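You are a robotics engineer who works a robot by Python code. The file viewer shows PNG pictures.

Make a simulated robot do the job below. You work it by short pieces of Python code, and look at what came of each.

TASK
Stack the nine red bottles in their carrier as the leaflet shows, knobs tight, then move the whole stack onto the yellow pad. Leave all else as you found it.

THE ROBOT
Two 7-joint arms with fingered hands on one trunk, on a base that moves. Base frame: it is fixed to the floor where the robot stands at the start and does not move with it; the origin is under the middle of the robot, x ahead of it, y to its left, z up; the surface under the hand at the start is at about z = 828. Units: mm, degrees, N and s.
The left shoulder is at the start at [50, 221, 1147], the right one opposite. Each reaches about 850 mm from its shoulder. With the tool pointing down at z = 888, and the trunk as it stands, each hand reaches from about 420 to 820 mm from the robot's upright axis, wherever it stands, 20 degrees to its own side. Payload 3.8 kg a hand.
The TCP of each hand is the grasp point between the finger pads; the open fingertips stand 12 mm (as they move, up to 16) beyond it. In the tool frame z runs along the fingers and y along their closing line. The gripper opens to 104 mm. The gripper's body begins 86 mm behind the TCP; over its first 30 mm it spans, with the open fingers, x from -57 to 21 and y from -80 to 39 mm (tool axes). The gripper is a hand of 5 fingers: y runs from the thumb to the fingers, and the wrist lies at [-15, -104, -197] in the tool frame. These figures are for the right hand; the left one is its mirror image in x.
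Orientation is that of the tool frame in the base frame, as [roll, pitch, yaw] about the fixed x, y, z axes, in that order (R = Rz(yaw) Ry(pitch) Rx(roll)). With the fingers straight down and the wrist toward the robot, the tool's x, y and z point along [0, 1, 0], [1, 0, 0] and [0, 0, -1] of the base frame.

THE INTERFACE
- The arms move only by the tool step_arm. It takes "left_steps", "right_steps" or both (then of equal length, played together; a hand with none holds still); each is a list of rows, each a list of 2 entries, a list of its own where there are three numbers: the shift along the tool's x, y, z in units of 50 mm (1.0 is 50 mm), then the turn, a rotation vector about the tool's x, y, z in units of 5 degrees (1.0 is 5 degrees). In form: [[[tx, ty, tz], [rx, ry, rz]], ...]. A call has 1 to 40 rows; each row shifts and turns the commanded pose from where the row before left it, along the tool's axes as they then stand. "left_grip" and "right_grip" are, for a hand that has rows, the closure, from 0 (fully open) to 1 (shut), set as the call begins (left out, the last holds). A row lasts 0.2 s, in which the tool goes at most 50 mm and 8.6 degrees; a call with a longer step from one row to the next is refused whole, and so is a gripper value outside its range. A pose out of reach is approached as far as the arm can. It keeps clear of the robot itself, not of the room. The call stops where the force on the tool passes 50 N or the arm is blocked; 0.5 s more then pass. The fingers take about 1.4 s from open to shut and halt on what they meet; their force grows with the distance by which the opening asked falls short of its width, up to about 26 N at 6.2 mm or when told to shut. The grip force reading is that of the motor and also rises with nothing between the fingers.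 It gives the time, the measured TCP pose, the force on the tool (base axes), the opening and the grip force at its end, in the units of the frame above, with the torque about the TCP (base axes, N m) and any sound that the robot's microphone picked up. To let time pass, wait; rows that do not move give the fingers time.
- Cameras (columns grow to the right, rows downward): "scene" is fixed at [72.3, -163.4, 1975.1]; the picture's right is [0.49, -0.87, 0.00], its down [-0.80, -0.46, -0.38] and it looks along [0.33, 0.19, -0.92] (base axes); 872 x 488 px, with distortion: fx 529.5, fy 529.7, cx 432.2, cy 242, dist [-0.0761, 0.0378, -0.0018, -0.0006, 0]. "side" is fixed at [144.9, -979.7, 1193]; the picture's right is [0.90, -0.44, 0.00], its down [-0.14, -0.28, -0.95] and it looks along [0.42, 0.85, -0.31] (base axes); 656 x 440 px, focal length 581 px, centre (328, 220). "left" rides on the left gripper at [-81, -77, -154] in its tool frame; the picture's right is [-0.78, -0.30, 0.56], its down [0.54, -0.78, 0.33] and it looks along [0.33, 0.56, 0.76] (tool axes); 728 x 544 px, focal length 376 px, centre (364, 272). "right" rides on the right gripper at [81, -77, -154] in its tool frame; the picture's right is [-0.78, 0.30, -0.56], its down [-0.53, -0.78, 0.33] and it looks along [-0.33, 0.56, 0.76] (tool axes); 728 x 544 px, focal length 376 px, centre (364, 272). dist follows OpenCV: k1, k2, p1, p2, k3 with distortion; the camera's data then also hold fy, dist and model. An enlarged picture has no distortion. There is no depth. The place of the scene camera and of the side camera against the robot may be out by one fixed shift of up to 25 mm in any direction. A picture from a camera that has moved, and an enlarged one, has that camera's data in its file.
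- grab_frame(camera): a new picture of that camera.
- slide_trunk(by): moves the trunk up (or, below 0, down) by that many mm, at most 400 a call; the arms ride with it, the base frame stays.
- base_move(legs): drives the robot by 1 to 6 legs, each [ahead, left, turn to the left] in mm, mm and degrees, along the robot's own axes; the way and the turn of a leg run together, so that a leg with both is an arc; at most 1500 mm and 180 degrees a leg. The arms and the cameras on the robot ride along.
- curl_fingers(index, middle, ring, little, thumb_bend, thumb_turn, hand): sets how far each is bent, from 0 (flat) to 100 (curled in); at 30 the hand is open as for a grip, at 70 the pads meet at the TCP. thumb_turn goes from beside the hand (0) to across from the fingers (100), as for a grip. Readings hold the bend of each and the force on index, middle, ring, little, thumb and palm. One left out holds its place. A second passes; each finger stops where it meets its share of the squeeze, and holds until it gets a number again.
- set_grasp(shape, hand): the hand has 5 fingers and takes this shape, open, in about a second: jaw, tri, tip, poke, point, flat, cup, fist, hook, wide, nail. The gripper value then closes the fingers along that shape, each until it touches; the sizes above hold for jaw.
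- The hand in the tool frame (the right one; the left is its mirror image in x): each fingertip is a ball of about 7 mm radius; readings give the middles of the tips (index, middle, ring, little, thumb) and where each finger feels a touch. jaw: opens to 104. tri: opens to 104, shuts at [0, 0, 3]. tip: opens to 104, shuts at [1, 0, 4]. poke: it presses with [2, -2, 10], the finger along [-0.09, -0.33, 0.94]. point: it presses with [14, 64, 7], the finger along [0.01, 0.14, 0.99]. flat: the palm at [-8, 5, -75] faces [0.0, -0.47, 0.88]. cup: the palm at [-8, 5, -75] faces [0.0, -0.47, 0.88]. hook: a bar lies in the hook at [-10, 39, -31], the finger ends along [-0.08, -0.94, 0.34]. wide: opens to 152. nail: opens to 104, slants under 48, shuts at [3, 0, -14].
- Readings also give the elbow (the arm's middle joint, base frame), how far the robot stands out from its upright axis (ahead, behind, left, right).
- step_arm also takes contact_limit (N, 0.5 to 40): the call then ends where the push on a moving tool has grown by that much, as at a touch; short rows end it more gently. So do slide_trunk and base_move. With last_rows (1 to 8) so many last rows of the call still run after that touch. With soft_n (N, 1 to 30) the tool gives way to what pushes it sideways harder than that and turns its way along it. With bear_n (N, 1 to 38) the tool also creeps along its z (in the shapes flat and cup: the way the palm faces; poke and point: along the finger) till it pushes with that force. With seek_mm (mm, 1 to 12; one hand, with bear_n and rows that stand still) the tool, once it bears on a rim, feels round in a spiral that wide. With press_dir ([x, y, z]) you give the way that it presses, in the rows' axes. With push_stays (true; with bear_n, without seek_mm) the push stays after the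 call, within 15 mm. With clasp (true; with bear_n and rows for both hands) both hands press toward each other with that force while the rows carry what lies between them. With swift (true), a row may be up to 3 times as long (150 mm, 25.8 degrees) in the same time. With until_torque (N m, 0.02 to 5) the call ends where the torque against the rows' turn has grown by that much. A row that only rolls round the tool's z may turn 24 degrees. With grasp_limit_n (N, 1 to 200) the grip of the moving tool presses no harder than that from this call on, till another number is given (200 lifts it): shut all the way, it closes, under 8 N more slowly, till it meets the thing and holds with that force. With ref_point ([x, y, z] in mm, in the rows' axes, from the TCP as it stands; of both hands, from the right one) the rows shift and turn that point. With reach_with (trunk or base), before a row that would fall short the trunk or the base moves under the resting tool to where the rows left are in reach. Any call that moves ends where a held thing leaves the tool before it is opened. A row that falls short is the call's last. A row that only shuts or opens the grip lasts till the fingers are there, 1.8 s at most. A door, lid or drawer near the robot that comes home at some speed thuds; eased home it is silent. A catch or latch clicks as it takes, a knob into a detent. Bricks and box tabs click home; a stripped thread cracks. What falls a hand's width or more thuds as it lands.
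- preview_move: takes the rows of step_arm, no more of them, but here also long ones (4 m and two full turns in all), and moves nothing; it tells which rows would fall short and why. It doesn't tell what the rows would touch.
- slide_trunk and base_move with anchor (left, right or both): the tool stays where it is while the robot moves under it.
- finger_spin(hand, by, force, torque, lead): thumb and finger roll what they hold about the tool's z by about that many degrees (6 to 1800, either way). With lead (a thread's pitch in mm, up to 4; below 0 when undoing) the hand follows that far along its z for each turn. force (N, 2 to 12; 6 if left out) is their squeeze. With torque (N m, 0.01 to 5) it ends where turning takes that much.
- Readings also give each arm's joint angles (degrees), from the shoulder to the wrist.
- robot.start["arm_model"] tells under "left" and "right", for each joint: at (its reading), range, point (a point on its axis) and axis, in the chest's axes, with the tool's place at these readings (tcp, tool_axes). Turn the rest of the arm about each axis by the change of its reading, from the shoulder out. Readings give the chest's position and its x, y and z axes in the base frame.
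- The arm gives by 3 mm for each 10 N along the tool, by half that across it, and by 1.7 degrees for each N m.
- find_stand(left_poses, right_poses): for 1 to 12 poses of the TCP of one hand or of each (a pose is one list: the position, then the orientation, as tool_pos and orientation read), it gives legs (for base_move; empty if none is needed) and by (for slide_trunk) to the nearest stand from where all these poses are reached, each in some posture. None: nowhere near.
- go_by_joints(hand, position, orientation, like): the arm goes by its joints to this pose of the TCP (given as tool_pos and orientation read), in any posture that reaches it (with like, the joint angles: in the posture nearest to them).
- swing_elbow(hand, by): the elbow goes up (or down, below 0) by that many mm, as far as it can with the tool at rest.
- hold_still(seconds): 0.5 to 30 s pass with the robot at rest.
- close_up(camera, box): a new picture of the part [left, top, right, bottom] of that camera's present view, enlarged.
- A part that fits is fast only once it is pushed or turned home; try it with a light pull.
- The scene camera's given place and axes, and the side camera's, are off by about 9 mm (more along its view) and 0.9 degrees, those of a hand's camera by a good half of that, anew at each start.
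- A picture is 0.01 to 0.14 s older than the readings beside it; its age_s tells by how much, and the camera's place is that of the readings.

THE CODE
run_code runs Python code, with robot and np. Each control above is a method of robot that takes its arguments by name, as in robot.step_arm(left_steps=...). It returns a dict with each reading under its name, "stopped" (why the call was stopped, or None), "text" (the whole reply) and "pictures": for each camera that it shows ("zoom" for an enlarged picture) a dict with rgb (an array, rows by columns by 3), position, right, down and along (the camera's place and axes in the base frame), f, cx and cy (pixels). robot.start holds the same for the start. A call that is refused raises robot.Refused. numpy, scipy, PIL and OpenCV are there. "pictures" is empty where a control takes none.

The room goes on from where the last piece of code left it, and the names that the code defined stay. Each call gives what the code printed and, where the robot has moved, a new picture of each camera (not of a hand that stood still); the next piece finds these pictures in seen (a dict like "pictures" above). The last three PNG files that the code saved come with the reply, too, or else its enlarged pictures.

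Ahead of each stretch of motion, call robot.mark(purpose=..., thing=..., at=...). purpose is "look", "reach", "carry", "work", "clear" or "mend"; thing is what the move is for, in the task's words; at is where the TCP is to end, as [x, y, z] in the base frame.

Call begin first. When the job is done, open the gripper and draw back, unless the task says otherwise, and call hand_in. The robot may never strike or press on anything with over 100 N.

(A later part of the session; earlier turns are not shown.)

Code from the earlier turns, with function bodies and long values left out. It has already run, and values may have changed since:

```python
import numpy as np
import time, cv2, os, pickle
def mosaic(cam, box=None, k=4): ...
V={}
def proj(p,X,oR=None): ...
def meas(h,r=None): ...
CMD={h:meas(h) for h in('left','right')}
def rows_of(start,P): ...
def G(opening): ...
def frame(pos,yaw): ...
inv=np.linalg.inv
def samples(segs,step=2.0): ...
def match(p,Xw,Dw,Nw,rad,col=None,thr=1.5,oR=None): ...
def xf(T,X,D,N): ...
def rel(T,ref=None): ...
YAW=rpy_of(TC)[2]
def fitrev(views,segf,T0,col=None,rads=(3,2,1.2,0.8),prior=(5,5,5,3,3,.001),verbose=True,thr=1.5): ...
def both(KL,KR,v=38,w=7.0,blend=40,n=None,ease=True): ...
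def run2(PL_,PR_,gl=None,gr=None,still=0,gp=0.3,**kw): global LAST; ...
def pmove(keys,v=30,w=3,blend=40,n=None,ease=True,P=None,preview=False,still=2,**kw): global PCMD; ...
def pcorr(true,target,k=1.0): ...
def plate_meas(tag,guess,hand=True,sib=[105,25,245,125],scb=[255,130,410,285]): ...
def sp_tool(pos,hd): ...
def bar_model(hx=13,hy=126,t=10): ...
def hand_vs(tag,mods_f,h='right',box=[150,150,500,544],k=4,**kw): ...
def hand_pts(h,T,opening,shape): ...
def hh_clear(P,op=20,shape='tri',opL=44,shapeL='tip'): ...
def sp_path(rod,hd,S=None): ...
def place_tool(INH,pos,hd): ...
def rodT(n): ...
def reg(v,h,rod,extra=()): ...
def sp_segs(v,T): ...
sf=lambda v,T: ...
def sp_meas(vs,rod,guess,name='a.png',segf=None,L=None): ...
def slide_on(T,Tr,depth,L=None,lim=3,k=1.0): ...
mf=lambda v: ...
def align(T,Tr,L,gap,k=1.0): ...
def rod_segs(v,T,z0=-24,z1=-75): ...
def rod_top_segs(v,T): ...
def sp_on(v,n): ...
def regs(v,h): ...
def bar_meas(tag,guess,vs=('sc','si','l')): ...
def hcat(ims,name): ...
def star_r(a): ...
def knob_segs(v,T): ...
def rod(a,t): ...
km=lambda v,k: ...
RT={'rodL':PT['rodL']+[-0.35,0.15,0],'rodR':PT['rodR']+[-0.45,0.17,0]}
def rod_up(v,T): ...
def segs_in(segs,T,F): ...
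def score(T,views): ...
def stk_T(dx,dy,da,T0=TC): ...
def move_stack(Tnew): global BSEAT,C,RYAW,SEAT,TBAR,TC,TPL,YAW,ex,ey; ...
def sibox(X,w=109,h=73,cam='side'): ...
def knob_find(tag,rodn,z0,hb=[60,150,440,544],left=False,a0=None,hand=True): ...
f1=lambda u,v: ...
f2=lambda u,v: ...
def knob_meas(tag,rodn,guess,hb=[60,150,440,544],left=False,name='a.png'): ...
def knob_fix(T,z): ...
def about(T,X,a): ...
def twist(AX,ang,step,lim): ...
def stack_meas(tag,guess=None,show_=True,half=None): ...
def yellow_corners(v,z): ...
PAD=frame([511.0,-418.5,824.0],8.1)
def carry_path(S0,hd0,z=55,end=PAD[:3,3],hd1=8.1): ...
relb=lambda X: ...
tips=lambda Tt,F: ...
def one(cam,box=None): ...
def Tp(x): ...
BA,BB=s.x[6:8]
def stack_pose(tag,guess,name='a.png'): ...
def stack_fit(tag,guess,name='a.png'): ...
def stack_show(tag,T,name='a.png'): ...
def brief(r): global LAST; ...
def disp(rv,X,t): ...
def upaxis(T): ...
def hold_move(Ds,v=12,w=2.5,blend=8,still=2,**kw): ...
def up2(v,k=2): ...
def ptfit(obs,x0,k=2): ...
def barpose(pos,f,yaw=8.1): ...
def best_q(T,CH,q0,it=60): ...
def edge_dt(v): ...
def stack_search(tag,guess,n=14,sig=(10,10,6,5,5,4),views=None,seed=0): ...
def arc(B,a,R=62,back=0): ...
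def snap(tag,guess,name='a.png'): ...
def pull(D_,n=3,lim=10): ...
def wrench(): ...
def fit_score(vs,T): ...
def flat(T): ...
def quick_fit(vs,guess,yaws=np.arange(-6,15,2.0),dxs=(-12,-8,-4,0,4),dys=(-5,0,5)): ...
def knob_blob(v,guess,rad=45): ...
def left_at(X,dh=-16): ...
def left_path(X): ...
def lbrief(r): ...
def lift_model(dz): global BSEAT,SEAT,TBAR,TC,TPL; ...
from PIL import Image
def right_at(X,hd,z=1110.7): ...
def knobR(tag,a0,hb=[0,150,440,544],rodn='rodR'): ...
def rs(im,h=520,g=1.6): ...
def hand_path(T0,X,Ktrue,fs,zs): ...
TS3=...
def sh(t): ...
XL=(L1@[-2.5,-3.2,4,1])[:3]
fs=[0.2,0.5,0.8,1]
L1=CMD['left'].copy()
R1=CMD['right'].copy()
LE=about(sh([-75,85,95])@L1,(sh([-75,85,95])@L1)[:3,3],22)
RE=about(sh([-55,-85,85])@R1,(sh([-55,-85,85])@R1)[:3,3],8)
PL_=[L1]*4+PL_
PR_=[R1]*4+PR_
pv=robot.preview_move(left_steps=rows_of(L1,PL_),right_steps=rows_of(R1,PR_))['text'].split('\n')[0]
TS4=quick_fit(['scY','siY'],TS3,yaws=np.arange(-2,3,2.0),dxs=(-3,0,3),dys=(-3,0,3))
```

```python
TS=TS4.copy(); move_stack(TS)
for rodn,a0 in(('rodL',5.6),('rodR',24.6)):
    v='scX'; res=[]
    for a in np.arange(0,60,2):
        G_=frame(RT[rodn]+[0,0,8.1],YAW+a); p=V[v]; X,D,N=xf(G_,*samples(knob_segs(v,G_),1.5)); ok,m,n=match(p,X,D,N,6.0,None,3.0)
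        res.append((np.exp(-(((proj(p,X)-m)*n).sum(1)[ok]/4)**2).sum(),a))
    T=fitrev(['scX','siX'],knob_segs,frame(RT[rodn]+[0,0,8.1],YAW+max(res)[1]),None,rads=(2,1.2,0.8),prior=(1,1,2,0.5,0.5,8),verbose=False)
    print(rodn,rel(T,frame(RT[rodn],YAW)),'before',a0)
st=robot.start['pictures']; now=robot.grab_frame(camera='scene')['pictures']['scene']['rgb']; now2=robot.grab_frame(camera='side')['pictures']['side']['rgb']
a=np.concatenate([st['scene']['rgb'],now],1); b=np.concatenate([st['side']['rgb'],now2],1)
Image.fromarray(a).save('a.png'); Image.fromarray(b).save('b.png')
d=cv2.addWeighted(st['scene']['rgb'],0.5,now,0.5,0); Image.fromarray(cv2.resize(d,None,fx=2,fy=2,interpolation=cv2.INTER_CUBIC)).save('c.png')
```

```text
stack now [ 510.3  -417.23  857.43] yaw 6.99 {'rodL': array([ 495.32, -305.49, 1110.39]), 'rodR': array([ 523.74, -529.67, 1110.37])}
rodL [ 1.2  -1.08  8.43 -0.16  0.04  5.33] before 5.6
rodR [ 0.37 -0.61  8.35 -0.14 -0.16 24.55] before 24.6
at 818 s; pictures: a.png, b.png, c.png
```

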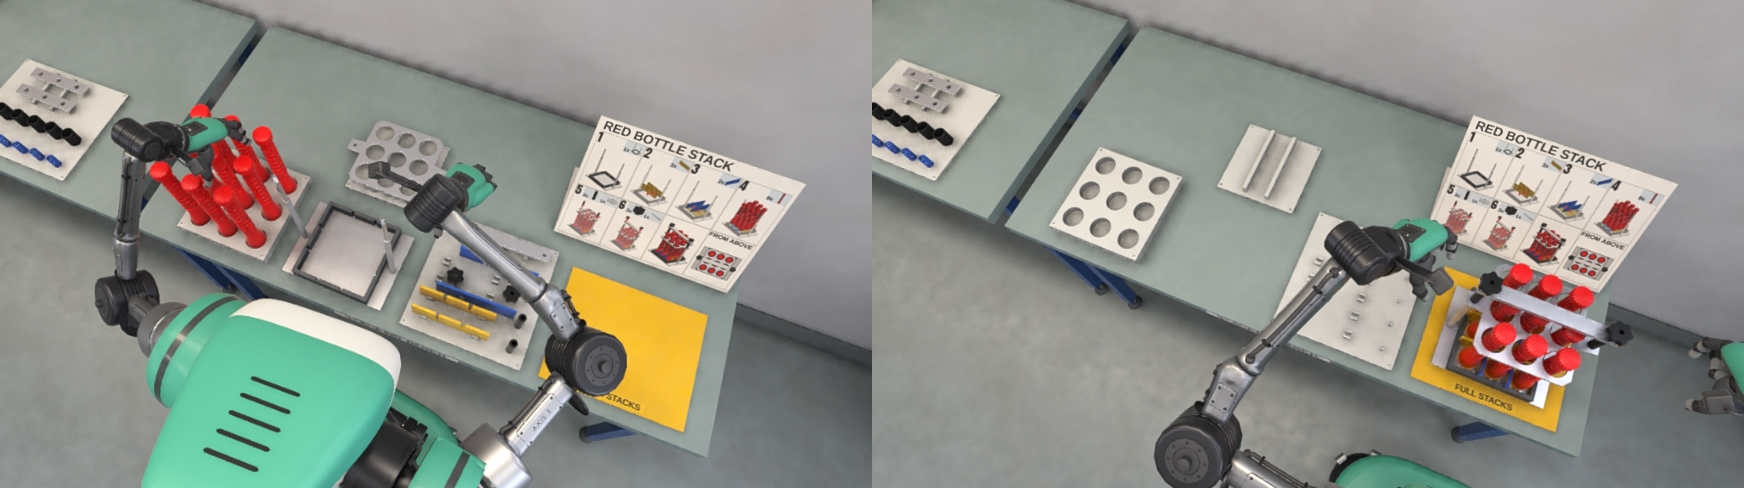

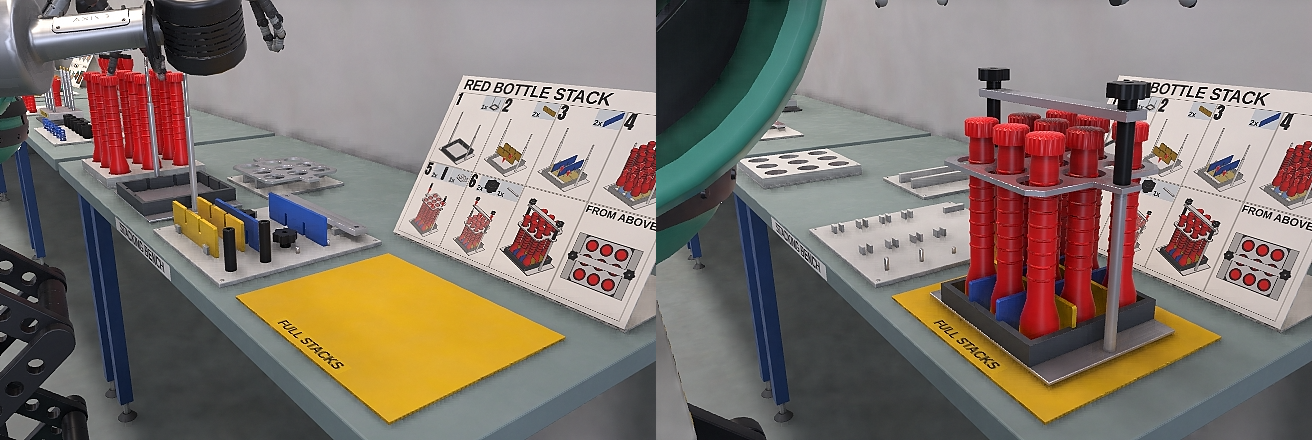

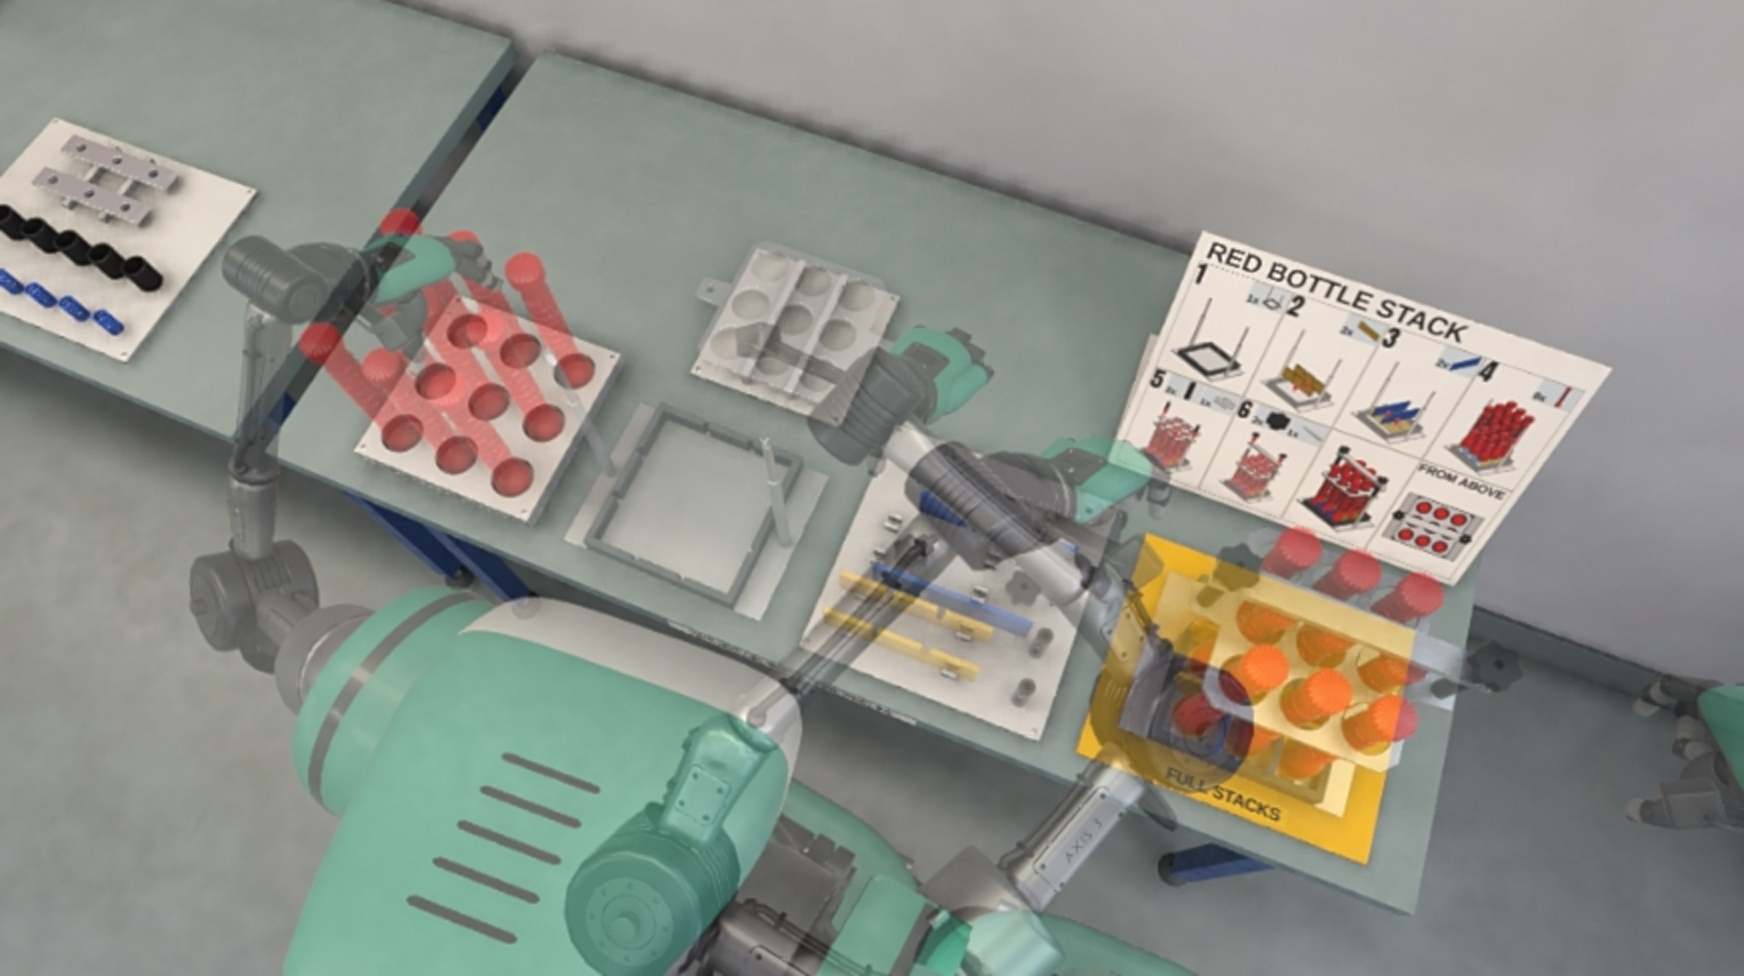

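Request:
hand_in()

```text
Handed in.
```

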